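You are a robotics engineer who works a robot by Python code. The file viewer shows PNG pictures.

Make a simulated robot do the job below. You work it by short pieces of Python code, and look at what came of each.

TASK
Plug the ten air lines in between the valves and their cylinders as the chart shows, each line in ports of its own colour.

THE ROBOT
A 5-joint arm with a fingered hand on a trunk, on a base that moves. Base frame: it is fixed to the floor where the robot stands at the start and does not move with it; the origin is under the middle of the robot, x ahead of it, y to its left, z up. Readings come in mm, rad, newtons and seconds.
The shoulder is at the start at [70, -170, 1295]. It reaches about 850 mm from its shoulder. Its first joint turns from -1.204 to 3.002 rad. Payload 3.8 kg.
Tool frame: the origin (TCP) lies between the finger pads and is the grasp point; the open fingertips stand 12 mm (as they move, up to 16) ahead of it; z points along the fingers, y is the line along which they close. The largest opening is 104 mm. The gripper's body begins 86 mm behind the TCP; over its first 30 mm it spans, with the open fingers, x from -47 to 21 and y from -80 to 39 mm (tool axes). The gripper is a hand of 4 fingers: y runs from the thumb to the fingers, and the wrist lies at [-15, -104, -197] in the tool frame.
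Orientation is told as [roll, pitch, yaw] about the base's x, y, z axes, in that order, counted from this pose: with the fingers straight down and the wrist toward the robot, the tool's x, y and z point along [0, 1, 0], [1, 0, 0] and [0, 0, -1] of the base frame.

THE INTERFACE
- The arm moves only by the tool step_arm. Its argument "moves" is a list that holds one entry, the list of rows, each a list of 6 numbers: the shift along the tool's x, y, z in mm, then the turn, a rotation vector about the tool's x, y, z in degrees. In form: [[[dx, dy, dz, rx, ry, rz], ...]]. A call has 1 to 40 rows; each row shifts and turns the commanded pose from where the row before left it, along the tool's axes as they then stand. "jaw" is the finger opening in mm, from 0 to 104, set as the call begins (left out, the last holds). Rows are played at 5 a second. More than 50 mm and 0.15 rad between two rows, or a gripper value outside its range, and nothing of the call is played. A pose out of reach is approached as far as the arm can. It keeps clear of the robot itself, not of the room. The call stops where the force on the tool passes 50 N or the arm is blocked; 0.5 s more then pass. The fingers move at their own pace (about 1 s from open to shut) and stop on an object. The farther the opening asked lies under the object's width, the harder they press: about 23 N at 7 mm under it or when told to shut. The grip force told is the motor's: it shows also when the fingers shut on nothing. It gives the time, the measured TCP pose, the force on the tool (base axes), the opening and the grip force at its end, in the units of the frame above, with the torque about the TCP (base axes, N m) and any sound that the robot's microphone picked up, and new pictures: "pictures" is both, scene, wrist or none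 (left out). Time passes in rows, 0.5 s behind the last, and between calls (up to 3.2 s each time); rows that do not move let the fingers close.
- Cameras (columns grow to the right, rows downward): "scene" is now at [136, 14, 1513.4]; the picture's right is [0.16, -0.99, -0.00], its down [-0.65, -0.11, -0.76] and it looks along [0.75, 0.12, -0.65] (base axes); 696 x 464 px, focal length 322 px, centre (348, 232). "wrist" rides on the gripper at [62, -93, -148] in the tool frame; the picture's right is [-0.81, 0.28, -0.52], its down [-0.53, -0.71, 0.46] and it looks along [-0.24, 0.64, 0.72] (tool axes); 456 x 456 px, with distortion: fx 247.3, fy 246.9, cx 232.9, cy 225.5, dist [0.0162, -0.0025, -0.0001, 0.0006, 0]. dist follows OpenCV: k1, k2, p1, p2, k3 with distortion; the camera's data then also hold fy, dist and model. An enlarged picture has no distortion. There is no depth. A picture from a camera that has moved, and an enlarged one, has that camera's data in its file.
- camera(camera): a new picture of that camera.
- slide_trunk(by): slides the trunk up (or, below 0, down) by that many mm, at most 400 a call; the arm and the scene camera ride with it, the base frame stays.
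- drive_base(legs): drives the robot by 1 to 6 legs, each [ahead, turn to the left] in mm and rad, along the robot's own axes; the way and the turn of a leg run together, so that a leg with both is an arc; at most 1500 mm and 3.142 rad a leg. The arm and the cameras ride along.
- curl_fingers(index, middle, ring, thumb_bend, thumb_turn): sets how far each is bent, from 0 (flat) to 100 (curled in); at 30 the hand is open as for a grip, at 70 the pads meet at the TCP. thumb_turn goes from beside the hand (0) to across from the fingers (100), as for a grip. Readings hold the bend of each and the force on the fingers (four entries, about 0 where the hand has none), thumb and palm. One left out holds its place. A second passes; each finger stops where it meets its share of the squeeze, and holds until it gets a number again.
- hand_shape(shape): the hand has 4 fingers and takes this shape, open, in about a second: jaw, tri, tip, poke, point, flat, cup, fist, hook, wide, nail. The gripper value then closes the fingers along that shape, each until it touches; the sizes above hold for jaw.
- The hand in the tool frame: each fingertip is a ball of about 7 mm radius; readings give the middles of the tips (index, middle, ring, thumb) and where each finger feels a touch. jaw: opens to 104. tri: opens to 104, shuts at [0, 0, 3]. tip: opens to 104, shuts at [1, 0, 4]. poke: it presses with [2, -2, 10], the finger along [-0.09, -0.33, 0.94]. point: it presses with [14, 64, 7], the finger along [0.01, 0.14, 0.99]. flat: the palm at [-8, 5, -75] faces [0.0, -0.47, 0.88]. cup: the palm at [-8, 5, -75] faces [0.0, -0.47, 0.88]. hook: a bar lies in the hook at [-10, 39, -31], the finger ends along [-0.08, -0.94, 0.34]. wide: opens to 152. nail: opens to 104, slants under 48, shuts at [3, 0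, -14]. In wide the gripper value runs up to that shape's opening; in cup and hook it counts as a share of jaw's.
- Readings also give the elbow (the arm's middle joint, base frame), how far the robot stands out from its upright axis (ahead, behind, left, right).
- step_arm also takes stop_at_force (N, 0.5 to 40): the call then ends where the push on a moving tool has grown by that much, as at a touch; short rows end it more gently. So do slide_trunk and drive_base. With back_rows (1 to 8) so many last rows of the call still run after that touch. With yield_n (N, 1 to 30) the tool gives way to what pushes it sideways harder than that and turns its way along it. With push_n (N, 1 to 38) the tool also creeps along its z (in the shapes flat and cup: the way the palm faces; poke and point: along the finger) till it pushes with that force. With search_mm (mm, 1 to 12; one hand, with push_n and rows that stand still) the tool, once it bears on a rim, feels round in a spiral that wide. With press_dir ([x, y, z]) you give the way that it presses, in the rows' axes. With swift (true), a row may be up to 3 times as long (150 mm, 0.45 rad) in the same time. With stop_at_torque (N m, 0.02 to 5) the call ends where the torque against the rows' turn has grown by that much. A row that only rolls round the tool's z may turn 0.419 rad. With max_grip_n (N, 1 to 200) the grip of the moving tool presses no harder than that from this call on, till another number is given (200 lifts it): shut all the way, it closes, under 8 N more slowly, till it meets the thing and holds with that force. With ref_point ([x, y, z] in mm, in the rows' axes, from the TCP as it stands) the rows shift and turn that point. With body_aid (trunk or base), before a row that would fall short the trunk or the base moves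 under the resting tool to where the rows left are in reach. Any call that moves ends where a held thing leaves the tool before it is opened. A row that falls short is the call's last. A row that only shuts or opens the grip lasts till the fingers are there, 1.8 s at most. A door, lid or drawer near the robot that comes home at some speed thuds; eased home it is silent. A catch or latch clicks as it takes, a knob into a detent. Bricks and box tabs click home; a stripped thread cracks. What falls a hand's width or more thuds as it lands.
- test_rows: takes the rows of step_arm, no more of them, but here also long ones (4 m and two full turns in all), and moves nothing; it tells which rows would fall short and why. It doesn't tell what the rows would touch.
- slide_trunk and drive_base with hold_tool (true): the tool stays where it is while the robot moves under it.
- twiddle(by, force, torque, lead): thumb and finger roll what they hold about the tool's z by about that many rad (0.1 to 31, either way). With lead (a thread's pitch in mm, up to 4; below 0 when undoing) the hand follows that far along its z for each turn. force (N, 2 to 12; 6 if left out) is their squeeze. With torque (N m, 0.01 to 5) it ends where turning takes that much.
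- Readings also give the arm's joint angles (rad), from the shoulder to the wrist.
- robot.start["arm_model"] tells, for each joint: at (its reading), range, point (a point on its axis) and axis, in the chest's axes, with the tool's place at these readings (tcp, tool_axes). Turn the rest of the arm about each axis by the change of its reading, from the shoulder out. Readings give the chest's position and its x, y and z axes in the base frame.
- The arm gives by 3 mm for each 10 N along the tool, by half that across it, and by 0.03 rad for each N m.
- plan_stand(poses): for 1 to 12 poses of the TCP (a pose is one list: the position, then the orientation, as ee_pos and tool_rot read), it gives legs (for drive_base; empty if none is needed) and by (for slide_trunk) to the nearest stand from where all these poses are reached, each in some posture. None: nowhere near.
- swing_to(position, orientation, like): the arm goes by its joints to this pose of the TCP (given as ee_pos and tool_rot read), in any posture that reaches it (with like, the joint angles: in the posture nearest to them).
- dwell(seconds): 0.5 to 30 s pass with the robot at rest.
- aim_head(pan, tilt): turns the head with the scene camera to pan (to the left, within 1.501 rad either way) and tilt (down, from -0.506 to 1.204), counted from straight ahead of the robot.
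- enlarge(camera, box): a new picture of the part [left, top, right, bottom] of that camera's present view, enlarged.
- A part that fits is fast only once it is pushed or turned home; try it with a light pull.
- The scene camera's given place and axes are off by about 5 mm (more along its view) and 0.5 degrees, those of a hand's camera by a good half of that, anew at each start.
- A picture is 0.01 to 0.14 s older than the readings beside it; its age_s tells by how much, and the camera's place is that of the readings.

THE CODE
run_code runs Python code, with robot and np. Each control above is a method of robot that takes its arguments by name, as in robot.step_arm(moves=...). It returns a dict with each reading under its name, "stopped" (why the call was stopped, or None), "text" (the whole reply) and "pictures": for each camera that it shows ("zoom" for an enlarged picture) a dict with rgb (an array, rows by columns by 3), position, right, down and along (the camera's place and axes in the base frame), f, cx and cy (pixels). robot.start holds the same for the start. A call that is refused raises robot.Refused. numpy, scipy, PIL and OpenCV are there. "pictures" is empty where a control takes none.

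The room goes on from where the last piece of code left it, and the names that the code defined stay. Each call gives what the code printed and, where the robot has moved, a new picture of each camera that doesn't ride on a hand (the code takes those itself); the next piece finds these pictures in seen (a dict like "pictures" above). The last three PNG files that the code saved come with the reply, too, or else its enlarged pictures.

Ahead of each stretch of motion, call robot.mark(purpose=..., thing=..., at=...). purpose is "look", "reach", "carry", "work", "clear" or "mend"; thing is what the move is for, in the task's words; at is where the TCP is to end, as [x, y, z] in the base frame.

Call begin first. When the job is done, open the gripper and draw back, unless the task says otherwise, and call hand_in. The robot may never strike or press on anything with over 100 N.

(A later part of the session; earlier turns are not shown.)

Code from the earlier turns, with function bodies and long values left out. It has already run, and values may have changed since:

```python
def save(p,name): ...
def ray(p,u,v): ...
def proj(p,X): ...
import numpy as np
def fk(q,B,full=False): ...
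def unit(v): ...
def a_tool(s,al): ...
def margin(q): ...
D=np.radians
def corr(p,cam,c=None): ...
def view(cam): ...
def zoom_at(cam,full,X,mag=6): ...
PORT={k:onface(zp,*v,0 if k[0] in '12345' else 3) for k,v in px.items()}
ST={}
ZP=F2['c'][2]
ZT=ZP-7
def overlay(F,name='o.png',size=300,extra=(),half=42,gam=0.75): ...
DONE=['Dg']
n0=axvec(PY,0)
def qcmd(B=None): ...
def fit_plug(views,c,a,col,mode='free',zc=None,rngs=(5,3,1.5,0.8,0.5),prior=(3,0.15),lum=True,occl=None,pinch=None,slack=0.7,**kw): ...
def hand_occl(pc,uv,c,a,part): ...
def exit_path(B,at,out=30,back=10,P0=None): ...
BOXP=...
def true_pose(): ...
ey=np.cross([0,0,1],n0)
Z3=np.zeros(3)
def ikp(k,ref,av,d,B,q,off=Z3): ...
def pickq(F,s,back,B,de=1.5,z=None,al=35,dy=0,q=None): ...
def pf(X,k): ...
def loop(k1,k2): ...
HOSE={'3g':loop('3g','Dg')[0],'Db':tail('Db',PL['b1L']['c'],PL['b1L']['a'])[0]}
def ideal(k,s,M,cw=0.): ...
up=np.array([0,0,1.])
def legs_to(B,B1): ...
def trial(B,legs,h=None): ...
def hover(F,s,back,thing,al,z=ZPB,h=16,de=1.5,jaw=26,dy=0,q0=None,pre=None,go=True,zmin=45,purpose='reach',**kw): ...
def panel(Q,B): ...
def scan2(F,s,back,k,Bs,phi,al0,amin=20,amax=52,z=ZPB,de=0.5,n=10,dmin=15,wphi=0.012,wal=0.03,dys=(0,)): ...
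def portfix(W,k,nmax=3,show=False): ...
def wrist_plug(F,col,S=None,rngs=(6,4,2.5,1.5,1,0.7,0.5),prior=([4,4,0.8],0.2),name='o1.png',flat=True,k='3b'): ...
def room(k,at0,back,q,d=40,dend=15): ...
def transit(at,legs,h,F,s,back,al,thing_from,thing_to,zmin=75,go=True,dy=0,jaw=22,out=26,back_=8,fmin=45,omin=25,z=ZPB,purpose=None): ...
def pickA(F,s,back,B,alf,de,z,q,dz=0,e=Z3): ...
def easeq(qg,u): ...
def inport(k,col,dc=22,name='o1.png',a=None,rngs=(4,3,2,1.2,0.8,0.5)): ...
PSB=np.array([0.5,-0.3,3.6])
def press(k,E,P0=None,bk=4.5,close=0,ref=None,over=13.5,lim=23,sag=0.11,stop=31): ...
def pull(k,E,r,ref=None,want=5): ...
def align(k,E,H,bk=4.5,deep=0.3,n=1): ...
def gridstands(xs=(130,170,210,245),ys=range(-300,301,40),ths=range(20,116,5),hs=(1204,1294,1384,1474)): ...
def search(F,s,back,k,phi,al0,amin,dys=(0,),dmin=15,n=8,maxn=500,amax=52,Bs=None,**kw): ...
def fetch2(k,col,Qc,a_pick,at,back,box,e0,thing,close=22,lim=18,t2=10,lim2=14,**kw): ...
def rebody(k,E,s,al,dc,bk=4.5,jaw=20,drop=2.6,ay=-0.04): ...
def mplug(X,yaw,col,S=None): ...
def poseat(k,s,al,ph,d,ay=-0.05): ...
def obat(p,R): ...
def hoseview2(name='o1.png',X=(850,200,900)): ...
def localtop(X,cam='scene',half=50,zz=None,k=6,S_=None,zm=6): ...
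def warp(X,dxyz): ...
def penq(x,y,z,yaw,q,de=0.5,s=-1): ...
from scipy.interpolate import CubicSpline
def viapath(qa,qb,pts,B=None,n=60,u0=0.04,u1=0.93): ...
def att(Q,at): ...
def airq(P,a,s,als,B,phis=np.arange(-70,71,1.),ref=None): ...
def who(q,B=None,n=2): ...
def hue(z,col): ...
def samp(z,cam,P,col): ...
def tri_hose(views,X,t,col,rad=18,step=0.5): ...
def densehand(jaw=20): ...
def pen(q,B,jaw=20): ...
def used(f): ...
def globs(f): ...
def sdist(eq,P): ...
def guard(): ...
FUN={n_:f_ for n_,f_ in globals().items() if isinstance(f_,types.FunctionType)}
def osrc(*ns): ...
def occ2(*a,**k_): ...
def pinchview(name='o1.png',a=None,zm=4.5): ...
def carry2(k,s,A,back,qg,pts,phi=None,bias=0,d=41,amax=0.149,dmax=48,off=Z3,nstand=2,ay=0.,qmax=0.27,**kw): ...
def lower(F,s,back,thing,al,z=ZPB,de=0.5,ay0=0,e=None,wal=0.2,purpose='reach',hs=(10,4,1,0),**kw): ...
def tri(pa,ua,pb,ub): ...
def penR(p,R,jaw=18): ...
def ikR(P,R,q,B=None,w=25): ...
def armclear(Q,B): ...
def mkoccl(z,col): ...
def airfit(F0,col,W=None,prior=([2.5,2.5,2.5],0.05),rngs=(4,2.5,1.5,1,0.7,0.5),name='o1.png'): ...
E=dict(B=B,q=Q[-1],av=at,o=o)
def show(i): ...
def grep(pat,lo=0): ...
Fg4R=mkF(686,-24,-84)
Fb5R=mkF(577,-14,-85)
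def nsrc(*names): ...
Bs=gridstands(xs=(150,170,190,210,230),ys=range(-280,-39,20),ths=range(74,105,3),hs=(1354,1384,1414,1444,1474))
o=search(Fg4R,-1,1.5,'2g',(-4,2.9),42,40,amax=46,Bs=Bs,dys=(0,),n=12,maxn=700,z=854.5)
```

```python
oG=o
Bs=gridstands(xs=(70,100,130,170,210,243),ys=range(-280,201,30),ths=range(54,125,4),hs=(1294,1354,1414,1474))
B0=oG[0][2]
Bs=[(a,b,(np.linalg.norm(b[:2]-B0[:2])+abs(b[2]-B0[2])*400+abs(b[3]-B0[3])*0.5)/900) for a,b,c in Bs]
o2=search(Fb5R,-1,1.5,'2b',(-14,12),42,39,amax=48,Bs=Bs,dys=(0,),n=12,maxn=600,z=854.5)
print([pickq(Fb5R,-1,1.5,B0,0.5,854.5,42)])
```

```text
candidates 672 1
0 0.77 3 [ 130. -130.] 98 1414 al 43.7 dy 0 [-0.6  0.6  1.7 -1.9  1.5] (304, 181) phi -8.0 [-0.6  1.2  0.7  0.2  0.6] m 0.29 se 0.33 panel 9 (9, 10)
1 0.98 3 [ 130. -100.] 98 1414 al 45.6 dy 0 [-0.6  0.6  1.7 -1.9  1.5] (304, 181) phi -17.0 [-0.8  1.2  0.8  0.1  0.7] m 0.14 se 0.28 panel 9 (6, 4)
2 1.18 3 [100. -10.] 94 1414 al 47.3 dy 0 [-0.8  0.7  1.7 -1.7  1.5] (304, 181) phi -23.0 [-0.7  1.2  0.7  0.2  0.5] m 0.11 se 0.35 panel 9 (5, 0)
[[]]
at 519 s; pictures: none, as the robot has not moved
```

```python
B=ST['B'];B1=oG[0][2];legs,c_=legs_to(B,B1);print(legs,trial(B,legs,1414))
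th0='blue line V1–B, cylinder end';th='green line V2–SLIDE, valve end'
transit(E['av'],legs,1414,Fg4R,-1,1.5,42,th0,th,jaw=23,z=854.5,go=False,zmin=80,omin=30)
nsrc('leave_to','check','viapath')
```

```text
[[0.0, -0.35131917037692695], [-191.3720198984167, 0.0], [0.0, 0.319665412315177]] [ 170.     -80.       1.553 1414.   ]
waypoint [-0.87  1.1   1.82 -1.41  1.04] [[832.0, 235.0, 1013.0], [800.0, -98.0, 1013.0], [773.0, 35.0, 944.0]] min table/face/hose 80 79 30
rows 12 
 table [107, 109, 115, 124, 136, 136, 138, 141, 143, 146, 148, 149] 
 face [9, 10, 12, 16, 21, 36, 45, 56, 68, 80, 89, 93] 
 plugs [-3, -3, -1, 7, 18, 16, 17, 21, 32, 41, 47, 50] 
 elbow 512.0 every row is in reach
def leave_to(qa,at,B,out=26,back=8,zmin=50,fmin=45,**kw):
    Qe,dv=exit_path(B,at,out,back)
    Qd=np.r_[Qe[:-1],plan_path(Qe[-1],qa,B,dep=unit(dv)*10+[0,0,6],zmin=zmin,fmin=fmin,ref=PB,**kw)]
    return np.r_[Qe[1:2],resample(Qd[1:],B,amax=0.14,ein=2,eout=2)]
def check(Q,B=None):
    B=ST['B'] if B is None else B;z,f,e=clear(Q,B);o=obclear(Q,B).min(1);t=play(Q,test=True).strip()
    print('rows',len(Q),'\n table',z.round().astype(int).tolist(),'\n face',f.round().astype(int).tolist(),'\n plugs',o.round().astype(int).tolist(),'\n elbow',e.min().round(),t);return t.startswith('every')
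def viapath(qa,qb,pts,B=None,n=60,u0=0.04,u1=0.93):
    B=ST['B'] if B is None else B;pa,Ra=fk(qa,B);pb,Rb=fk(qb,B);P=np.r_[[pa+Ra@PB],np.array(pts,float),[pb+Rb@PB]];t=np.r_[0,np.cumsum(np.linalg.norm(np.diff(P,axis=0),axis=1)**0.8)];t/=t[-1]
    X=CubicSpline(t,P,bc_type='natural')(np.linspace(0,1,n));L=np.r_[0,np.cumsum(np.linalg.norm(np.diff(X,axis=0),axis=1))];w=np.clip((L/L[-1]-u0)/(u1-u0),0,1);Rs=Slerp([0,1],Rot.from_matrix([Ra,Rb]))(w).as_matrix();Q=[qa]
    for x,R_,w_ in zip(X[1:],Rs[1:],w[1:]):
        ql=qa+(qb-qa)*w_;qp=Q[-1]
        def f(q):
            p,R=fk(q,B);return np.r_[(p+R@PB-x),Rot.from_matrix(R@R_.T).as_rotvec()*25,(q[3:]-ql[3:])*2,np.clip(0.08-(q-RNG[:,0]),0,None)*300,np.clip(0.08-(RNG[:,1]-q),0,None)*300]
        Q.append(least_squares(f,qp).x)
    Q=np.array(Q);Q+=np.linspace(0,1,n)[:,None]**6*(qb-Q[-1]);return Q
at 519 s; pictures: scene
```

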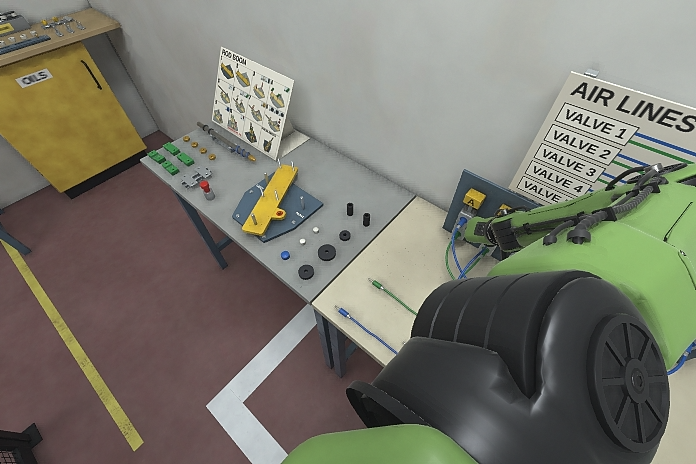

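```python
r=transit(E['av'],legs,1414,Fg4R,-1,1.5,42,th0,th,jaw=23,z=854.5,go=True,zmin=80,omin=30)
B=ST['B'];print(B,np.degrees(B[2]))
nsrc('topview')
```

```text
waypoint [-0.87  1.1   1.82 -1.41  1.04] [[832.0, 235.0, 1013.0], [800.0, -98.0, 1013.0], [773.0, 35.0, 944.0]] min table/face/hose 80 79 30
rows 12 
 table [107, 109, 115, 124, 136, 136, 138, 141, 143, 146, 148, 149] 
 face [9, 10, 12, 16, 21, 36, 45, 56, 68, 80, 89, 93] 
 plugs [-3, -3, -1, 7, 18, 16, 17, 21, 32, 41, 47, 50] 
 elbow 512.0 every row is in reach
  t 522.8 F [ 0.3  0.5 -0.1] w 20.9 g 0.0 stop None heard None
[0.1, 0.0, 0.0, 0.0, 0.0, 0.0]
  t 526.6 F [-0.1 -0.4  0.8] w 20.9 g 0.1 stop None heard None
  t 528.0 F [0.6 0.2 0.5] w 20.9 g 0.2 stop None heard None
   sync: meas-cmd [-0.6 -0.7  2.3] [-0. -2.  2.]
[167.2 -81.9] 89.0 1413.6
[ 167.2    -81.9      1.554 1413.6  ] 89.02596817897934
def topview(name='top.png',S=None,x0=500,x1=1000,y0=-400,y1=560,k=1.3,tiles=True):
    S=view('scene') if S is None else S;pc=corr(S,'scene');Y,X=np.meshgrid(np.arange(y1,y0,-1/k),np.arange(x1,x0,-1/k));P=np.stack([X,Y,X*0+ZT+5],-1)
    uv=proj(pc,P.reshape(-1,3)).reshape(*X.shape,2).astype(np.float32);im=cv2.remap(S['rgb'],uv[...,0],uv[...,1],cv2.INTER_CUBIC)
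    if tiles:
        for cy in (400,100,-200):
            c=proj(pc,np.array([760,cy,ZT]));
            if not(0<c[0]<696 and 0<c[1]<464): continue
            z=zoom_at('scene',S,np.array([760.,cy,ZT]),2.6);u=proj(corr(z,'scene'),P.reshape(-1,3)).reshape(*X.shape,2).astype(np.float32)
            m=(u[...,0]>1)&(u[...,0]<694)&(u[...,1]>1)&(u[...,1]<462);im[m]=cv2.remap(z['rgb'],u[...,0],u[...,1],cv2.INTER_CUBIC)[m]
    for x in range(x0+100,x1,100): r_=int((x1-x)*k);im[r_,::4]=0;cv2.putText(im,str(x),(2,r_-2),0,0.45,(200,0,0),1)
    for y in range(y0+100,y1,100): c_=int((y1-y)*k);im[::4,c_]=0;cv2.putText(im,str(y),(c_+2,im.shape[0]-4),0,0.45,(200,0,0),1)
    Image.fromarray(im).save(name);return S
at 528 s; pictures: scene
```

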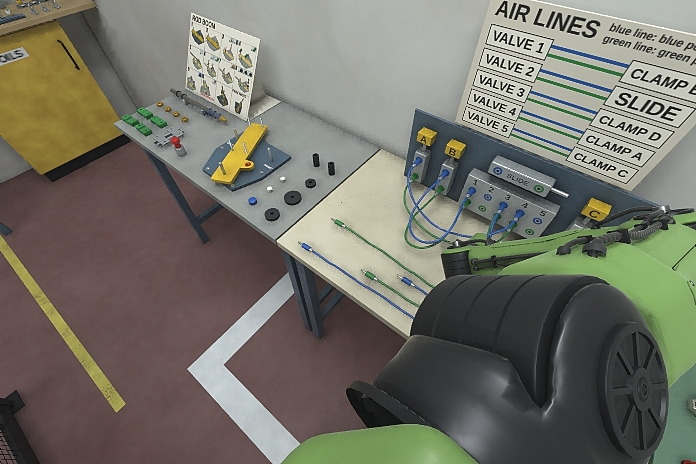

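```python
hoseview2(X=(850,160,915));W=view('wrist');save(W,'w.png')
S=view('scene');save(zoom_at('scene',S,np.array([860,170,920.]),4),'o2.png')
print(proj(corr(W,'wrist'),Fg4R['c']))
```

```text
[-15.258 352.633]
at 528 s; pictures: o1.png, w.png, o2.png
```

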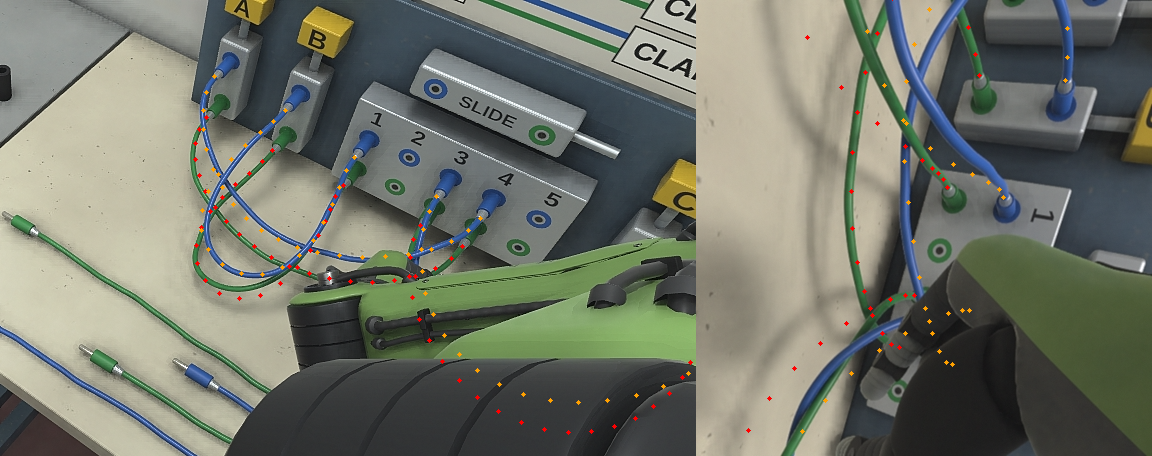

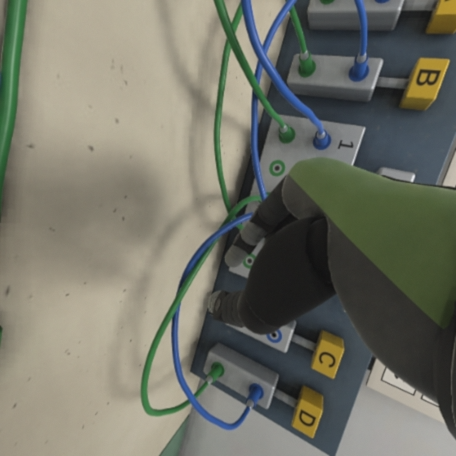

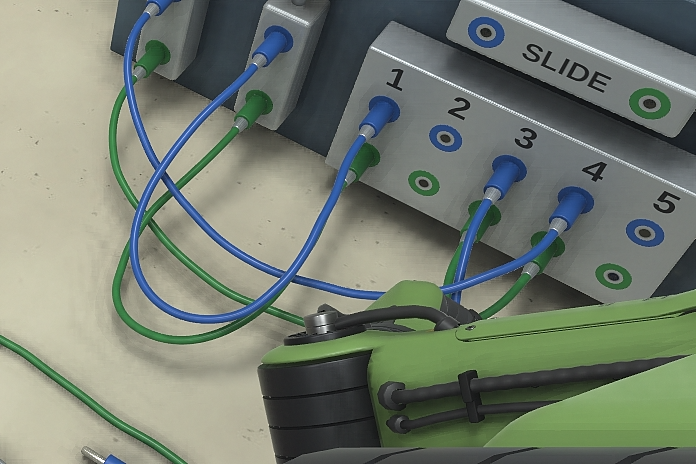

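```python
k='2g';col='g';s=-1;back=1.5
Q=hover(Fg4R,s,back,th,42,z=854.5,de=0.5,jaw=23,zmin=45)
F=wrist_plug(Fg4R,'g',k='Cg');e=F['e']
B=ST['B'];print([(alf,)+tuple(np.round(pickA(F,-1,1.5,B,alf,0.5,854.5,qcmd(),e=e)[1:3],1).tolist()) for alf in (37,40,43,46)])
```

```text
alpha 42.0 q [-0.6   0.72  1.63 -1.67  1.41] at grasp (198, 73) face [228.]
rows 8 
 table [76, 70, 60, 50, 40, 28, 21, 12] 
 face [170, 177, 186, 195, 206, 218, 225, 228] 
 plugs [32, 33, 40, 48, 58, 64, 69, 71] 
 elbow 336.0 every row is in reach
  t 530.6 F [ 0.4  0.  -0.1] w 20.9 g 0.1 stop None heard None
   portfix [-0.1 -0.3 -0.7] [('5g', [-0.1, -0.4, -0.7]), ('5b', [-0.1, -0.3, -0.7])]
c [684.6 -23.4 857.1] yaw -82.7 pit -0.0 n [88] med [0.1] moved [-1.4  0.6 -0.1] e [0.5 2.8 0.2]
[(37, 37.0, -2.7), (40, 40.0, -0.3), (43, 43.0, 2.5), (46, 46.0, 5.4)]
at 531 s; pictures: scene, w.png, o1.png
```

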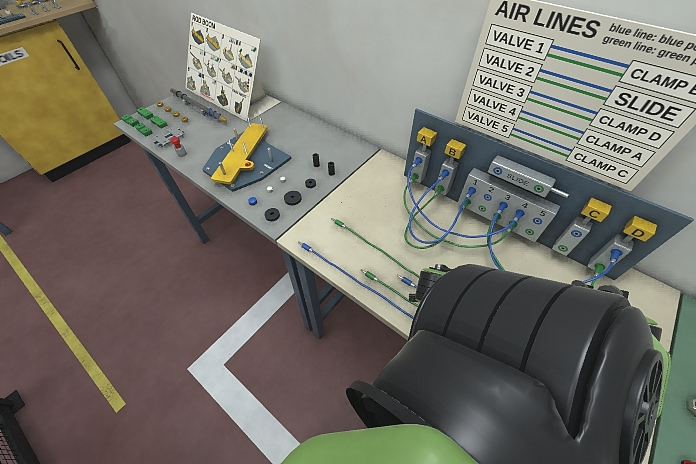

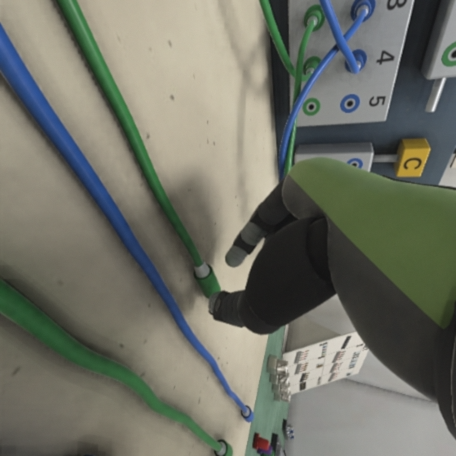

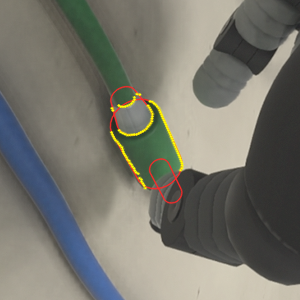

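```python
qg,A=lower(F,s,back,th,41,z=854.5,e=e,de=0.5,ay0=0,wal=1,jaw=19)
print(ST['r']['contact_force'],ST['r']['finger forces'])
Qc,at=carry2(k,s,A,back,qg,[(725,25,915),(805,110,965),(872,154,950)],phi=-4,bias=-1,ay=-0.02,off=-e,u0=0,u1=0.9,nstand=2)
print([pen(q,B,12) for q in Qc[2:]]);room(k,at,back,Qc[-1])
```

```text
t 531.8 F [-0.3 -1.6  6.1] w 17.6 g 0.0 stop None heard None
tip centres above table [6.9 8.7] F [-0.3 -1.6  6.1] [6.5, 0.0, 0.0, 0.0, 0.6, 0.0]
alpha 41.0 flat 41 ay 0.6 tips (along, side) [(-0.3, 18.2), (-1.6, -15.6)] touch [[3.3, 19.3, 12.9], None, None, [2.9, -20.7, 12.9]] [0.3, 16.9, 5.1] [0.1, -16.9, 3.2]
[-0.3, -1.6, 6.1] [6.5, 0.0, 0.0, 0.0, 0.6, 0.0]
phi -9.0 q [-0.63  1.13  1.05 -0.01  0.52] of [-70.0, -9.0]
rows 14 
 table [6, 23, 41, 56, 70, 84, 98, 106, 105, 96, 86, 73, 58, 48] 
 panel [232, 228, 216, 204, 192, 177, 157, 130, 102, 80, 63, 51, 41, 35] 
 hand [76, 73, 71, 61, 55, 53, 43, 31, 27, 15, 4, -5, -5, -4] 
 plug [107, 95, 74, 56, 45, 40, 37, 28, 30, 29, 24, 29, 35, 30] 
 pinch [[684, -24, 864], [706, 3, 899], [741, 43, 928], [779, 86, 956], [836, 135, 965], [875, 155, 947], [900, 153, 917]] max dq [0.15 0.15 0.16 0.26 0.22] every row is in reach
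[{}, {}, {}, {}, {}, {}, {}, {}, {}, {}, {'1b': 1}, {'1b': -8}, {'3b': 9, '1b': -11}, {'3b': 0, 'Bg': 5, '1b': -10}]
(0,0) m 0.54/0.69 miss 0.0 panel 7 ob (0, -7) | (10,0) m 0.58/0.67 miss 0.0 panel 7 ob (-1, -8) | (-10,0) m 0.62/0.43 miss 0.0 panel 1 ob (-2, -14) | (0,6) m 0.55/0.67 miss 0.0 panel 6 ob (3, -7) | (0,-6) m 0.54/0.51 miss 0.0 panel 5 ob (-2, -14)
at 532 s; pictures: scene
```

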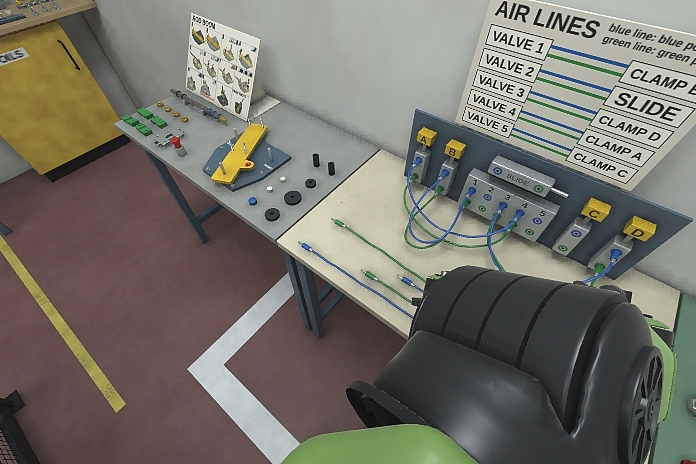

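```python
Qc,at=carry2(k,s,A,back,qg,[(725,25,915),(805,110,965),(872,154,950)],phi=-4,bias=-1,ay=-0.01,off=-e,u0=0,u1=0.9,nstand=2)
Qc[:2]=easeq(qg,-0.2)
E=fetch2(k,col,Qc,a_tool(s,D(A)),at,back,BOXP,e,th)
save(view('wrist'),'w.png')
```

```text
phi -9.0 q [-0.63  1.13  1.06 -0.02  0.52] of [-70.0, -9.0]
rows 14 
 table [6, 23, 41, 56, 70, 84, 97, 106, 105, 97, 86, 73, 58, 48] 
 panel [232, 228, 216, 204, 192, 178, 158, 131, 102, 80, 64, 51, 41, 35] 
 hand [76, 73, 71, 61, 55, 53, 44, 31, 27, 16, 4, -5, -6, -4] 
 plug [106, 95, 74, 55, 45, 40, 37, 28, 29, 29, 24, 29, 35, 30] 
 pinch [[684, -24, 864], [706, 3, 899], [741, 43, 928], [779, 85, 956], [835, 135, 965], [875, 155, 947], [900, 153, 917]] max dq [0.14 0.16 0.16 0.26 0.22] every row is in reach
  t 535.5 F [-0.7  0.1 -0.3] w 4.7 g 9.7 stop None heard None
  look n 68/72 ports 0 tip depth -13.3 off [ 3.7 -4.7] dir 5.3 -4.1 | alpha 43.1 out 0.5 along -1.1 y -0.0 ay 5
   e [ 0.1  2.9 -1.1] drift 2.3 turn 6.2 tilt 2.2 tip now [16.3  3.3 -5. ] rows 4
  t 537.0 F [-5.7 -1.2  2. ] w 3.3 g 17.7 stop None heard None
  look n 68/73 ports 0 tip depth 5.4 off [-1.1  1. ] dir 1.6 -0.8 | alpha 42.4 out 1.3 along -1.3 y -0.6 ay 7
   along the view: depth 8.1 lat 0.3 shift 3.1
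  t 538.7 F [-3.7 -2.9  1.5] w 2.8 g 13.6 stop None heard None
  look n 68/70 ports 0 tip depth 8.3 off [-1.9  1. ] dir 0.9 -0.3 | alpha 42.1 out 1.5 along -1.7 y -1.2 ay 6
   pinch [22.4 -1.1  4.3] [13.7, 0.0, 0.0, 0.0, 15.2, 0.1] axial 3.9 side(left,up) -2.7 1.5 | moment at hole (left,up) 64 63 | as side force on the tool -2.2 2.2
at 539 s; pictures: scene, o1.png, w.png
```

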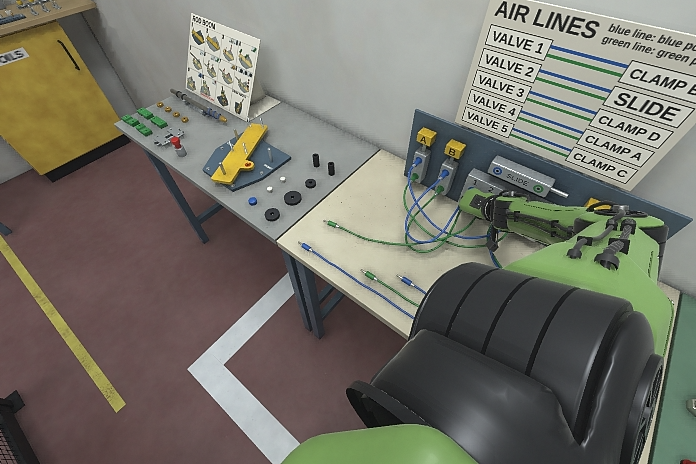

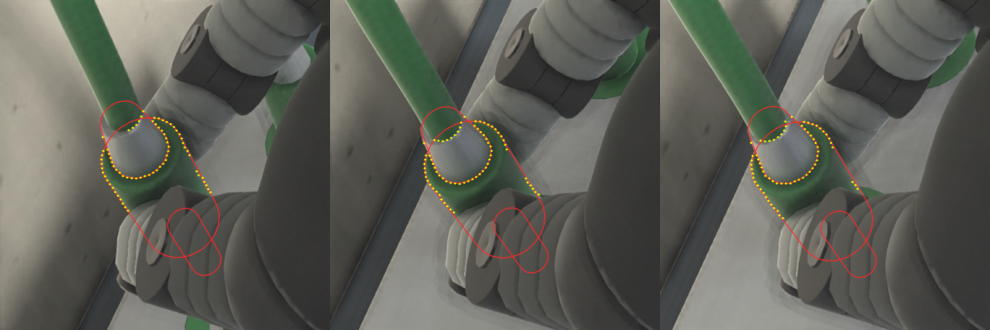

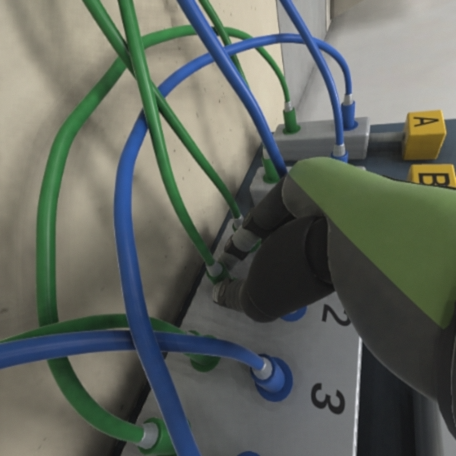

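```python
B=ST['B'];print(E['av'].round(3),E['o'].round(1),ST['r']['fingertips'])
def rollof(q,B):
    p,R=fk(q,B);y=R[:,1];return round(float(np.degrees(np.arctan2(y[2],abs(y@ey)))),1)
for al in (41,44):
  for ay in (-0.06,-0.03,0,0.03,0.06,0.1):
    a_=unit(a_tool(-1,D(al))+[0,ay,0]);q1=ikp(k,PSB,a_,27,B,E['q'],E['o']);q2=ikp(k,PSB,a_,17,B,q1,E['o'])
    print(al,ay,rollof(q1,B),pen(q1,B,20),pen(q2,B,12),panel([q2],B).round(),round(margin(q2),2))
print(rollof(E['q'],B))
```

```text
[-0.737  0.092  0.669] [-0.2 -2.7  0.8] [[4.8, 11.2, 4.8], [-8.5, -2.3, -58.0], [-25.6, -4.2, -66.3], [-0.6, -11.7, 3.0]]
41 -0.06 -3.9 {'3g': 10, '3b': -11, 'Bg': 7, '1b': -3, 'pl': 8} {'3b': -13, '1b': 0, 'pl': 0} [7.] 0.69
41 -0.03 -4.4 {'3g': 11, '3b': -9, 'Bg': 7, '1b': -5, 'pl': 9} {'3b': -11, 'Bg': 11, '1b': -1, 'pl': 2} [8.] 0.68
41 0 -4.8 {'3g': 11, '3b': -7, 'Bg': 6, '1b': -6, 'pl': 10} {'3b': -9, 'Bg': 10, '1b': -3, 'pl': 3} [8.] 0.67
41 0.03 -5.1 {'3g': 11, '3b': -6, 'Bg': 6, '1b': -7, 'pl': 10} {'3b': -8, 'Bg': 9, '1b': -4, 'pl': 4} [9.] 0.66
41 0.06 -5.2 {'3b': -5, 'Bg': 5, '1b': -9, 'pl': 9} {'3b': -6, 'Bg': 9, '1b': -6, 'pl': 5} [8.] 0.66
41 0.1 -5.3 {'3b': -3, 'Bg': 5, '1b': -10, 'pl': 8} {'3b': -4, 'Bg': 8, '1b': -8, 'pl': 7} [7.] 0.66
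44 -0.06 -7.6 {'3g': 11, '3b': -8, 'Bg': 3, '1b': -5, 'pl': 9} {'3b': -10, 'Bg': 7, '1b': -2, 'pl': 3} [7.] 0.66
44 -0.03 -7.9 {'3b': -6, 'Bg': 3, '1b': -7, 'pl': 9} {'3b': -8, 'Bg': 7, '1b': -4, 'pl': 4} [8.] 0.66
44 0 -8.2 {'3b': -5, 'Bg': 2, '1b': -9, 'pl': 8} {'3b': -6, 'Bg': 6, '1b': -6, 'pl': 5} [8.] 0.66
44 0.03 -8.3 {'3b': -3, 'Bg': 2, '1b': -11, 'pl': 7} {'3b': -4, 'Bg': 5, '1b': -8, 'pl': 6} [9.] 0.66
44 0.06 -8.5 {'3b': -2, 'Bg': 1, '1b': -12, 'pl': 6} {'3b': -3, 'Bg': 4, '1b': -9, 'pl': 6} [8.] 0.66
44 0.1 -8.5 {'3b': 0, 'Bg': 1, '1b': -14, 'pl': 6} {'3b': -1, 'Bg': 4, '1b': -10, 'pl': 5} [8.] 0.67
-5.8
at 539 s; pictures: none, as the robot has not moved
```

```python
dc=22.6
r=rebody(k,E,-1,42,dc,drop=1.5,ay=0.05,jaw=19)
print(r['finger forces'],r['contact_force'])
H=inport(k,col,dc,a=unit(n0+0.03*up),rngs=(2,1.5,1.2,0.8,0.5));save(view('wrist'),'w.png')
```

```text
[12. 16. 19.] (8, -9)
  t 540.6 F [ 1.7 -1.8  0.2] w 21.6 g 0.1 stop None heard None
[0.1, 0.0, 0.0, 0.0, 0.0, 0.0] [1.7, -1.8, 0.2]
n [79] centre [19.   0.3 -0. ] tip [-12.   -0.4  -0.2] dir -1.2 -0.3 last shift 0.0 pinch [27.9 -2.6 -1.4] e [-0.2  1.  -0.5]
at 541 s; pictures: scene, o1.png, w.png
```

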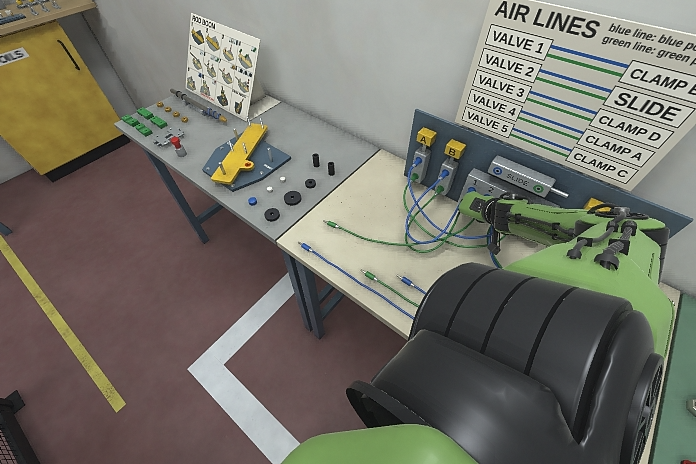

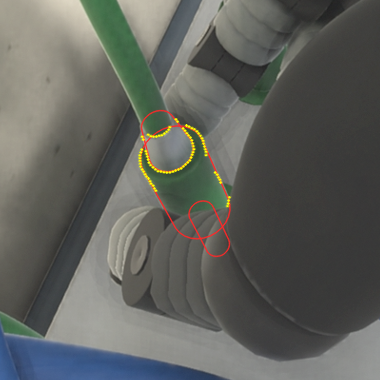

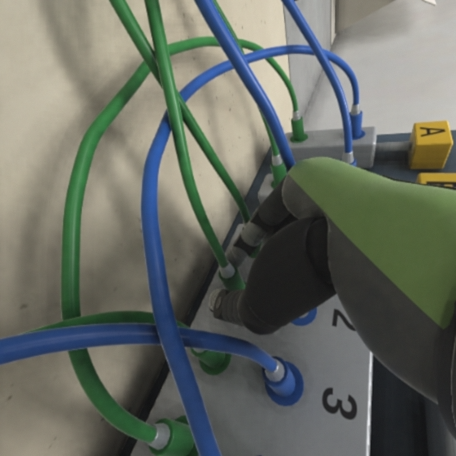

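```python
nsrc('portfix')
W=true_pose()
def seatfit(W,kk,v=Z3,name=None):
    c0=PORT[kk]-13*n0;z=zoom_at('wrist',W,c0,4);z['position']=np.array(z['position'])-v
    G_=fit_plug([('wrist',z)],c0,n0.copy(),kk[1],rngs=(2.5,1.5,1,0.7,0.5),prior=(4,0.02),occl=hand_occl)
    o_=corr(z,'wrist')['position'];u=unit(c0-o_);d=G_['c']-c0;d=d-(d@u)*u
    print(kk,G_['n'],pf(G_['c'],kk).round(1),'across the view',(d@np.c_[n0,ey,up]).round(1),'view',(u@np.c_[n0,ey,up]).round(2))
    if name: overlay(G_,name,300)
    return d
seatfit(W,'3b',name='o1.png');seatfit(W,'4g',name='o2.png');seatfit(W,'Ab');seatfit(W,'Ag')
print((unit(PORT[k]-20*n0-corr(W,'wrist')['position'])@np.c_[n0,ey,up]).round(2))
```

```text
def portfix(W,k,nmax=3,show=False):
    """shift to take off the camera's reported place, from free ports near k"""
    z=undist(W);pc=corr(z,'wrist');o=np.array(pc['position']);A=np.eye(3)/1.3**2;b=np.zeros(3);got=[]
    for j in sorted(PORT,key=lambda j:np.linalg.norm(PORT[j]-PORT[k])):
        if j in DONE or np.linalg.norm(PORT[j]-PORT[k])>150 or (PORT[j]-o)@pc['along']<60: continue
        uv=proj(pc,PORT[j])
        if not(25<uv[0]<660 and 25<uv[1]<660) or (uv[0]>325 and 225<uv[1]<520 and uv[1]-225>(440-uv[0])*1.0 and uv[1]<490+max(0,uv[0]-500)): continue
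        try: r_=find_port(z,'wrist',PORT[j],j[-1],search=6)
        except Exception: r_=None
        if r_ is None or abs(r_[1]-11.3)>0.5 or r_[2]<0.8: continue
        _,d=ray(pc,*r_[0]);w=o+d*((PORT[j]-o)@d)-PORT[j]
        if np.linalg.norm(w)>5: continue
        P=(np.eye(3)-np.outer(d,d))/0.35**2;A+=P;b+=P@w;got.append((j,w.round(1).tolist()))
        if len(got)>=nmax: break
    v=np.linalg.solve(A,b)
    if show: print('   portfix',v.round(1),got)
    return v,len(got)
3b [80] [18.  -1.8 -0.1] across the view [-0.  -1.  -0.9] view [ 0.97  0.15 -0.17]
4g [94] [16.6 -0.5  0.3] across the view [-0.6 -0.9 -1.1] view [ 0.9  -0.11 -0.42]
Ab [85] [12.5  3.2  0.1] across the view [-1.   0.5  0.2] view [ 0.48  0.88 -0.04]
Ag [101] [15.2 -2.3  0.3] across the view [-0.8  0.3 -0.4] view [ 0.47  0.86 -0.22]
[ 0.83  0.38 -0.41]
at 541 s; pictures: o1.png, o2.png
```

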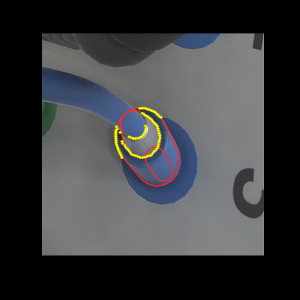

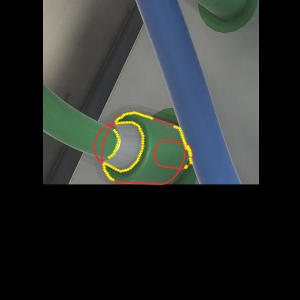

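```python
_portfix0=portfix
VFIX={'v':None}
def portfix(W,k,nmax=3,show=False):
    v,n=_portfix0(W,k,nmax,show)
    return (VFIX['v'].copy(),0) if n==0 and VFIX['v'] is not None else (v,n)
try: GUARD['portfix']=portfix
except Exception as ex: print(ex)
nsrc('guard')
VFIX['v']=-0.6*n0-0.9*ey-1.0*up
H=inport(k,col,21,a=unit(n0+0.0*up),rngs=(2,1.5,1.2,0.8,0.5))
```

```text
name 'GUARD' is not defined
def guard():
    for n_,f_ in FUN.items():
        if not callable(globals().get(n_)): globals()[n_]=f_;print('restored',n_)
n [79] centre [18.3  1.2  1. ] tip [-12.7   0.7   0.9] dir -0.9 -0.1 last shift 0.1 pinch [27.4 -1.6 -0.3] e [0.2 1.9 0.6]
at 541 s; pictures: o1.png
```

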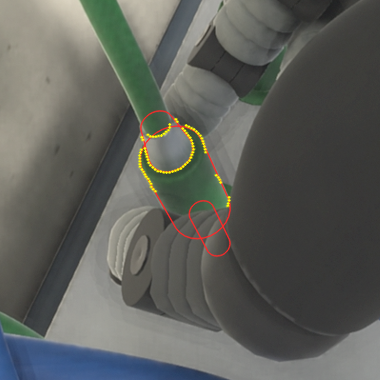

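```python
VFIX['v']=None;FUN['portfix']=portfix
H=inport(k,col,20,a=n0.copy(),rngs=(2,1.5,1.2,0.8,0.5))
P0=align(k,E,H,bk=5,deep=0.4);print(P0)
r=press(k,E,P0,bk=4.3,close=3,sag=0.06)
if r.get('heard')=='snap': r=pull(k,E,r,want=6)
print(DONE);save(view('wrist'),'w.png')
```

```text
n [74] centre [19.1  0.3  0. ] tip [-11.9  -0.3  -0.2] dir -1.1 -0.3 last shift 0.0 pinch [28.  -2.5 -1.3] e [-0.4  1.  -0.4]
  t 541.5 F [-2.4 -2.4 -0.7] w 20.4 g 0.2 stop None heard None
[24.143  0.356  0.059]
  t 545.2 F [-14.6  -2.3   0.7] w 8.4 g 22.6 stop None heard snap
   pinch [14.   1.7  0.7] [23.6, 0.0, 0.0, 0.1, 25.5, 0.0] margin 0.70 axial 14.7 side(left,up) -1.4 0.7 | moment at hole (left,up) 7 156 | as side force on the tool -7.7 0.3
  t 546.3 F [ 7.5  1.5 -1.8] w 7.4 g 23.4 stop None heard None
['Dg', '3g', 'Db', 'Ag', '4g', '3b', '4b', 'Bg', 'Ab', '1g', '1b', 'Bb', '2g']
at 546 s; pictures: scene, o1.png, w.png
```

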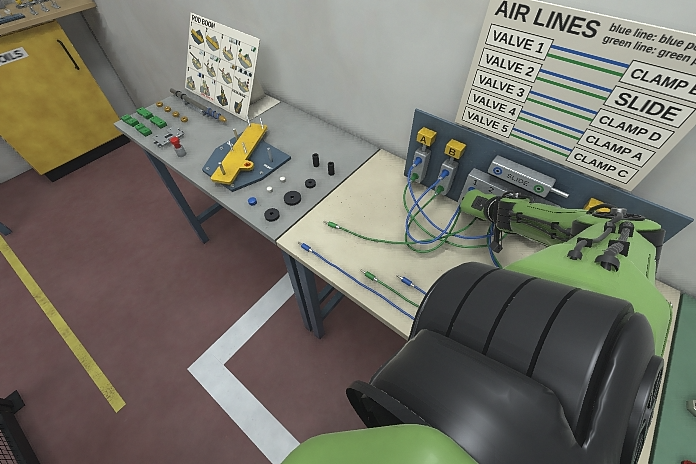

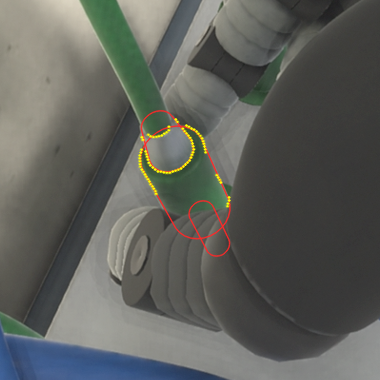

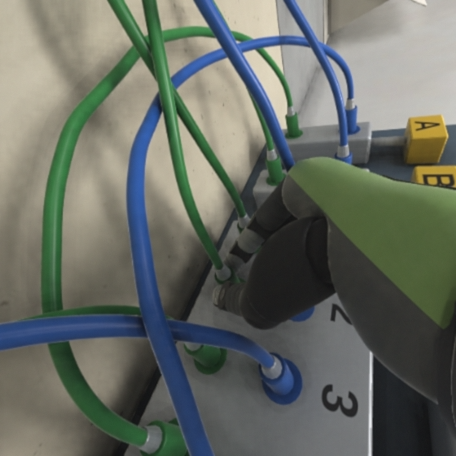

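```python
for a_,b_,s_ in (('Sb','2b',1),('Sg','2g',1),('Sg','2g',-1),('Cg','5g',-1),('Cb','5b',-1),('Bb','1b',1),('Ab','4b',1),('3g','Dg',1),('1g','Bg',-1)):
    P,M=loop(a_,b_);print(a_,s_,ideal(a_,s_,M),(M*1000).round(1),P[::4].round().astype(int).tolist())
B=ST['B'];S=view('scene');Fg4L=mplug((662,460),95,'g',S)
save(zoom_at('scene',S,np.array([640,380,860.]),3),'o2.png')
Bs=gridstands(xs=(100,115,130,145,160),ys=range(-190,-79,15),ths=range(89,106,2),hs=(1384,1414,1444))
o2=search(Fb5R,-1,1.5,'2b',(-12,8),42,39.5,amax=47,Bs=Bs,dys=(0,),n=10,maxn=600,z=854.5)
```

```text
Sb 1 (np.float64(63.0), np.float64(1.6)) [-0.1  1.4 -0.7] [[914, 160, 1048], [827, 156, 1048], [750, 152, 1015], [750, 147, 937], [832, 148, 928], [914, 154, 954]]
Sg 1 (np.float64(59.0), np.float64(5.3)) [ 0.3 -4.6  2.8] [[920, 56, 1048], [836, 46, 1032], [768, 52, 982], [762, 98, 915], [830, 141, 895], [914, 154, 907]]
Sg -1 (np.float64(59.0), np.float64(5.3)) [ 0.3 -4.6  2.8] [[920, 56, 1048], [836, 46, 1032], [768, 52, 982], [762, 98, 915], [830, 141, 895], [914, 154, 907]]
Cg -1 (np.float64(40.0), np.float64(9.9)) [ 0.4 -6.4  7.6] [[928, -72, 907], [846, -91, 890], [769, -77, 860], [765, 1, 859], [839, 25, 890], [922, 16, 907]]
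Cb -1 (np.float64(41.0), np.float64(10.2)) [ 0.4 -6.7  7.8] [[928, -72, 971], [847, -92, 952], [775, -82, 910], [771, -6, 895], [840, 23, 930], [922, 16, 954]]
Bb 1 (np.float64(-41.0), np.float64(10.2)) [ 0.4 -6.7 -7.8] [[906, 287, 971], [823, 297, 952], [753, 279, 910], [758, 202, 895], [831, 182, 930], [911, 199, 954]]
Ab 1 (np.float64(28.0), np.float64(14.5)) [ 0.4 -6.8 12.8] [[900, 377, 971], [830, 335, 955], [801, 257, 934], [806, 172, 930], [844, 96, 942], [920, 62, 954]]
3g 1 (np.float64(45.0), np.float64(9.9)) [ 0.4 -6.9  7.1] [[917, 108, 907], [840, 78, 890], [797, 8, 867], [802, -77, 867], [853, -141, 889], [933, -162, 907]]
1g -1 (np.float64(40.0), np.float64(9.9)) [ 0.4 -6.4  7.6] [[911, 199, 907], [829, 180, 890], [753, 195, 860], [748, 273, 859], [822, 297, 890], [906, 288, 907]]
c [657.5 461.1 857.2] yaw 96.2 pit 1.3 n [14] med [0.07]
candidates 550 0
0 1.05 3 [ 160. -160.] 105 1444 al 45.6 dy 0 [-0.5  0.5  1.5 -1.9  1.5] (304, 181) phi -14.0 [-0.7  1.1  0.7  0.1  0.6] m 0.29 se 0.30 panel 9 (7, 6)
1 1.07 3 [ 160. -175.] 105 1444 al 44.7 dy 0 [-0.5  0.5  1.5 -1.9  1.5] (304, 181) phi -11.0 [-0.6  1.1  0.6  0.1  0.6] m 0.35 se 0.33 panel 9 (8, 8)
2 1.11 3 [ 160. -145.] 105 1444 al 46.3 dy 0 [-0.5  0.5  1.6 -1.8  1.5] (304, 181) phi -17.0 [-0.7  1.1  0.8  0.   0.6] m 0.24 se 0.28 panel 9 (6, 3)
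3 1.18 3 [ 160. -190.] 105 1444 al 43.7 dy 0 [-0.4  0.5  1.5 -1.9  1.5] (304, 181) phi -8.0 [-0.5  1.1  0.5  0.2  0.6] m 0.42 se 0.38 panel 9 (10, 11)
4 1.20 3 [ 145. -145.] 99 1414 al 41.2 dy 0 [-0.6  0.6  1.7 -1.9  1.5] (304, 180) phi -8.0 [-0.7  1.2  0.8  0.2  0.7] m 0.23 se 0.30 panel 9 (10, 12)
5 1.24 3 [ 145. -160.] 99 1414 al 40.1 dy 0 [-0.5  0.6  1.7 -1.9  1.5] (304, 180) phi -5.0 [-0.6  1.2  0.7  0.2  0.7] m 0.31 se 0.33 panel 9 (12, 16)
6 1.28 3 [ 145. -145.] 103 1444 al 44.4 dy 0 [-0.5  0.6  1.6 -1.8  1.5] (304, 181) phi -11.0 [-0.5  1.1  0.6  0.2  0.5] m 0.36 se 0.38 panel 9 (9, 9)
7 1.29 3 [ 145. -130.] 103 1444 al 45.1 dy 0 [-0.6  0.6  1.6 -1.8  1.5] (304, 181) phi -14.0 [-0.6  1.1  0.6  0.1  0.6] m 0.30 se 0.34 panel 9 (7, 6)
8 1.44 3 [ 145. -115.] 103 1444 al 45.6 dy 0 [-0.6  0.6  1.6 -1.8  1.5] (304, 181) phi -17.0 [-0.7  1.1  0.7  0.1  0.6] m 0.24 se 0.31 panel 9 (6, 4)
9 1.44 3 [ 145. -130.] 99 1414 al 42.2 dy 0 [-0.6  0.6  1.7 -1.9  1.5] (304, 180) phi -14.0 [-0.8  1.2  0.8  0.1  0.7] m 0.14 se 0.28 panel 9 (8, 9)
at 546 s; pictures: o2.png
```

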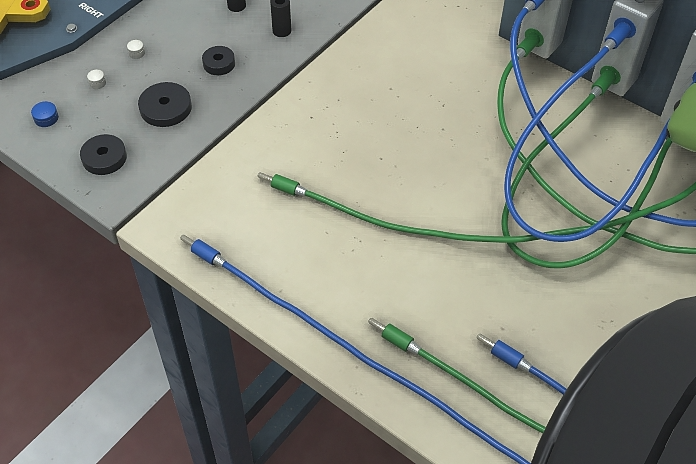

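```python
B=ST['B'];Bs=[]
for l in range(-170,-39,10):
    for t in range(8,27,2):
        for h in (1414,1434,1454,1474):
            Bs.append(((l,t),trial(B,[[l,D(t)]],h),abs(l)/900+D(t)*0.4+abs(h-B[3])/1500+0.05*(abs(h-B[3])>15)))
o2=scan2(Fb5R,-1,1.5,'2b',Bs,(-12,8),42,amin=39.5,amax=47,n=10,z=854.5,dys=(0,))
pc=corr(zoom_at('scene',S,np.array([640,380,860.]),3),'scene')
def ontable(pc,u,v,z=ZT):
    o_,d=ray(pc,u,v);return (o_+d*(z-o_[2])/d[2]).round()
print(ontable(pc,118,236),ontable(pc,436,460),ontable(pc,205,250,ZP),ontable(pc,286,184,ZP),ontable(pc,398,337,ZP))
```

```text
0 0.63 (-70, 20) [ 180. -151.] 109 1474 al 43.1 dy 0 [-0.6  0.5  1.5 -1.8  1.6] (304, 180) phi -14.0 [-0.7  1.   0.6  0.1  0.6] m 0.29 se 0.32 panel 9 (7, 6)
1 0.64 (-60, 20) [ 179. -141.] 109 1474 al 43.7 dy 0 [-0.6  0.5  1.5 -1.7  1.6] (304, 181) phi -17.0 [-0.7  1.   0.6  0.1  0.6] m 0.26 se 0.31 panel 9 (6, 5)
2 0.65 (-80, 20) [ 182. -161.] 109 1474 al 42.4 dy 0 [-0.5  0.5  1.5 -1.8  1.6] (304, 180) phi -14.0 [-0.6  1.   0.6  0.1  0.6] m 0.31 se 0.34 panel 9 (7, 8)
3 0.66 (-90, 18) [ 182. -171.] 107 1454 al 41.6 dy 0 [-0.5  0.5  1.6 -1.8  1.6] (304, 180) phi -14.0 [-0.7  1.1  0.7  0.1  0.7] m 0.25 se 0.28 panel 9 (8, 9)
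4 0.68 (-50, 20) [ 177. -132.] 109 1474 al 44.1 dy 0 [-0.6  0.5  1.5 -1.7  1.6] (304, 181) phi -17.0 [-0.7  1.   0.7  0.1  0.6] m 0.24 se 0.31 panel 9 (5, 3)
5 0.69 (-90, 20) [ 183. -171.] 109 1474 al 41.6 dy 0 [-0.5  0.5  1.5 -1.8  1.6] (304, 180) phi -11.0 [-0.6  1.   0.6  0.2  0.6] m 0.34 se 0.35 panel 9 (8, 9)
6 0.72 (-100, 18) [ 183. -181.] 107 1454 al 40.6 dy 0 [-0.5  0.5  1.6 -1.8  1.6] (304, 180) phi -11.0 [-0.7  1.1  0.7  0.1  0.7] m 0.28 se 0.29 panel 9 (9, 11)
7 0.72 (-80, 18) [ 180. -161.] 107 1454 al 42.4 dy 0 [-0.5  0.5  1.6 -1.8  1.6] (304, 180) phi -14.0 [-0.8  1.1  0.8  0.   0.7] m 0.22 se 0.27 panel 9 (7, 7)
8 0.78 (-100, 20) [ 185. -181.] 109 1474 al 40.8 dy 0 [-0.5  0.5  1.5 -1.8  1.6] (304, 180) phi -11.0 [-0.6  1.   0.5  0.2  0.6] m 0.37 se 0.38 panel 9 (9, 11)
9 0.83 (-110, 18) [ 184. -191.] 107 1454 al 39.6 dy 0 [-0.5  0.5  1.6 -1.8  1.6] (304, 180) phi -8.0 [-0.6  1.1  0.7  0.1  0.7] m 0.32 se 0.31 panel 9 (10, 13)
[493. 548. 850.] [520. 177. 850.] [535. 469. 857.] [645. 467. 857.] [585. 272. 857.]
at 546 s; pictures: 1502_zoom.png
```

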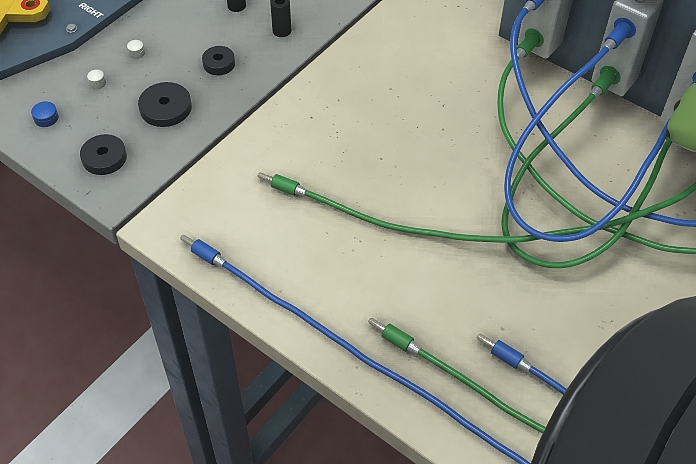

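```python
def poly(P,n=21):
    P=np.array(P,float);t=np.r_[0,np.cumsum(np.linalg.norm(np.diff(P,axis=0),axis=1))];return CubicSpline(t,P,bc_type='natural')(np.linspace(0,t[-1],n))
HOSE['2g']=poly([(914,154,907),(870,156,912),(815,172,918),(770,225,897),(735,290,872),(680,385,855),(650,445,857)])
legs=[[-80.,float(D(20))]];th0=th;th='blue line V2–SLIDE, valve end'
transit(E['av'],legs,1474,Fb5R,-1,1.5,42,th0,th,jaw=19,z=854.5,go=False,zmin=80,omin=30,out=45,back_=25)
hoseview2(X=(780,250,890))
```

```text
waypoint [-0.64  0.98  1.72 -1.59  1.04] [[771.0, 46.0, 942.0], [730.0, 128.0, 1002.0], [703.0, 166.0, 1002.0]] min table/face/hose 79 157 30
rows 14 
 table [47, 52, 59, 72, 88, 99, 99, 98, 100, 97, 92, 86, 81, 79] 
 face [13, 15, 19, 25, 34, 41, 54, 70, 85, 107, 125, 142, 152, 157] 
 plugs [-8, -6, -3, -7, 2, 11, 14, 17, 15, 15, 18, 24, 28, 30] 
 elbow 394.0 every row is in reach
at 546 s; pictures: scene, o1.png
```

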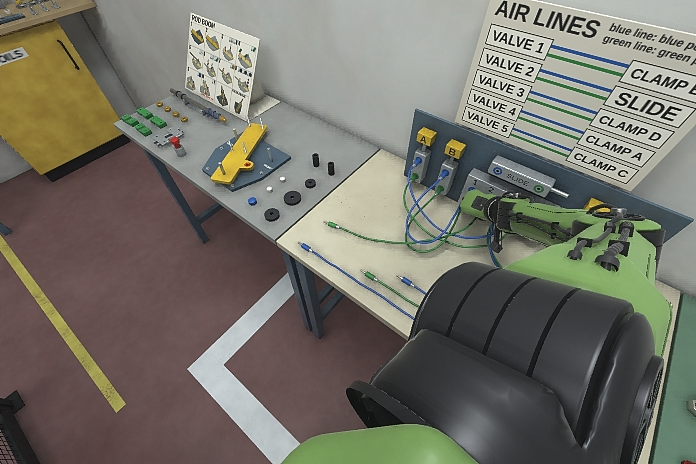

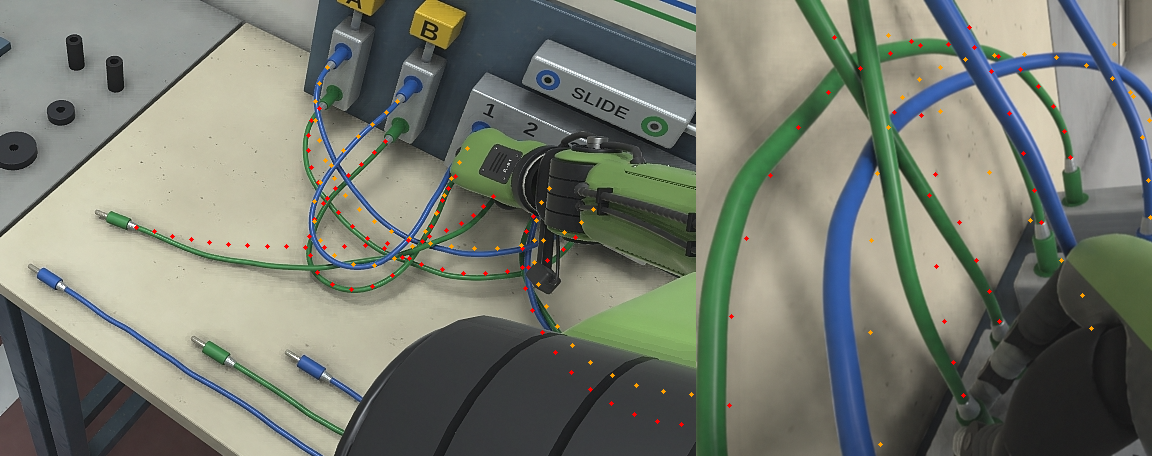

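```python
Qe,dv=exit_path(B,E['av'],45,25);print(dv.round(),[pen(q,B,19) for q in Qe[::2]])
```

```text
[-25.   2.  45.] [{'3b': -4, 'Bg': 4, '1b': -10, '2g': 10, 'pl': 0}, {'3b': 0, 'Bg': 11, '1b': -11, '2g': 9, 'pl': 3}, {'3b': 5, '1b': -11, 'pl': 10}, {'3b': 11, '1b': -11}, {'1b': -5}, {'1b': 0}]
at 546 s; pictures: none, as the robot has not moved
```

```python
r=transit(E['av'],legs,1474,Fb5R,-1,1.5,42,th0,th,jaw=19,z=854.5,go=True,zmin=80,omin=30,out=45,back_=25)
B=ST['B'];k='2b';col='b';s=-1;back=1.5
S=view('scene');Q=hover(Fb5R,s,back,th,42,z=854.5,de=0.5,jaw=23,zmin=45,go=False)
```

```text
waypoint [-0.64  0.98  1.72 -1.59  1.04] [[771.0, 46.0, 942.0], [730.0, 128.0, 1002.0], [703.0, 166.0, 1002.0]] min table/face/hose 79 157 30
rows 14 
 table [47, 52, 59, 72, 88, 99, 99, 98, 100, 97, 92, 86, 81, 79] 
 face [13, 15, 19, 25, 34, 41, 54, 70, 85, 107, 125, 142, 152, 157] 
 plugs [-8, -6, -3, -7, 2, 11, 14, 17, 15, 15, 18, 24, 28, 30] 
 elbow 394.0 every row is in reach
  t 550.5 F [1.1 0.5 0.6] w 21.0 g 0.0 stop None heard None
[0.1, 0.0, 0.1, 0.0, 0.0, 0.0]
  t 551.8 F [ 0.3 -0.5  0.5] w 21.0 g 0.1 stop None heard None
  t 553.4 F [0.  0.3 0.3] w 21.0 g 0.0 stop None heard None
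   sync: meas-cmd [ 0.8  0.8 -0.8] [-0.  0. -1.]
[ 180.4 -159.2] 109.3 1472.6
alpha 45.0 q [-0.52  0.48  1.45 -1.78  1.59] at grasp (304, 181) face [335.]
rows 9 
 table [133, 121, 104, 86, 69, 53, 35, 22, 12] 
 face [233, 244, 259, 273, 288, 304, 321, 332, 335] 
 plugs [103, 105, 111, 121, 139, 159, 172, 178, 180] 
 elbow 344.0 every row is in reach
at 553 s; pictures: scene
```

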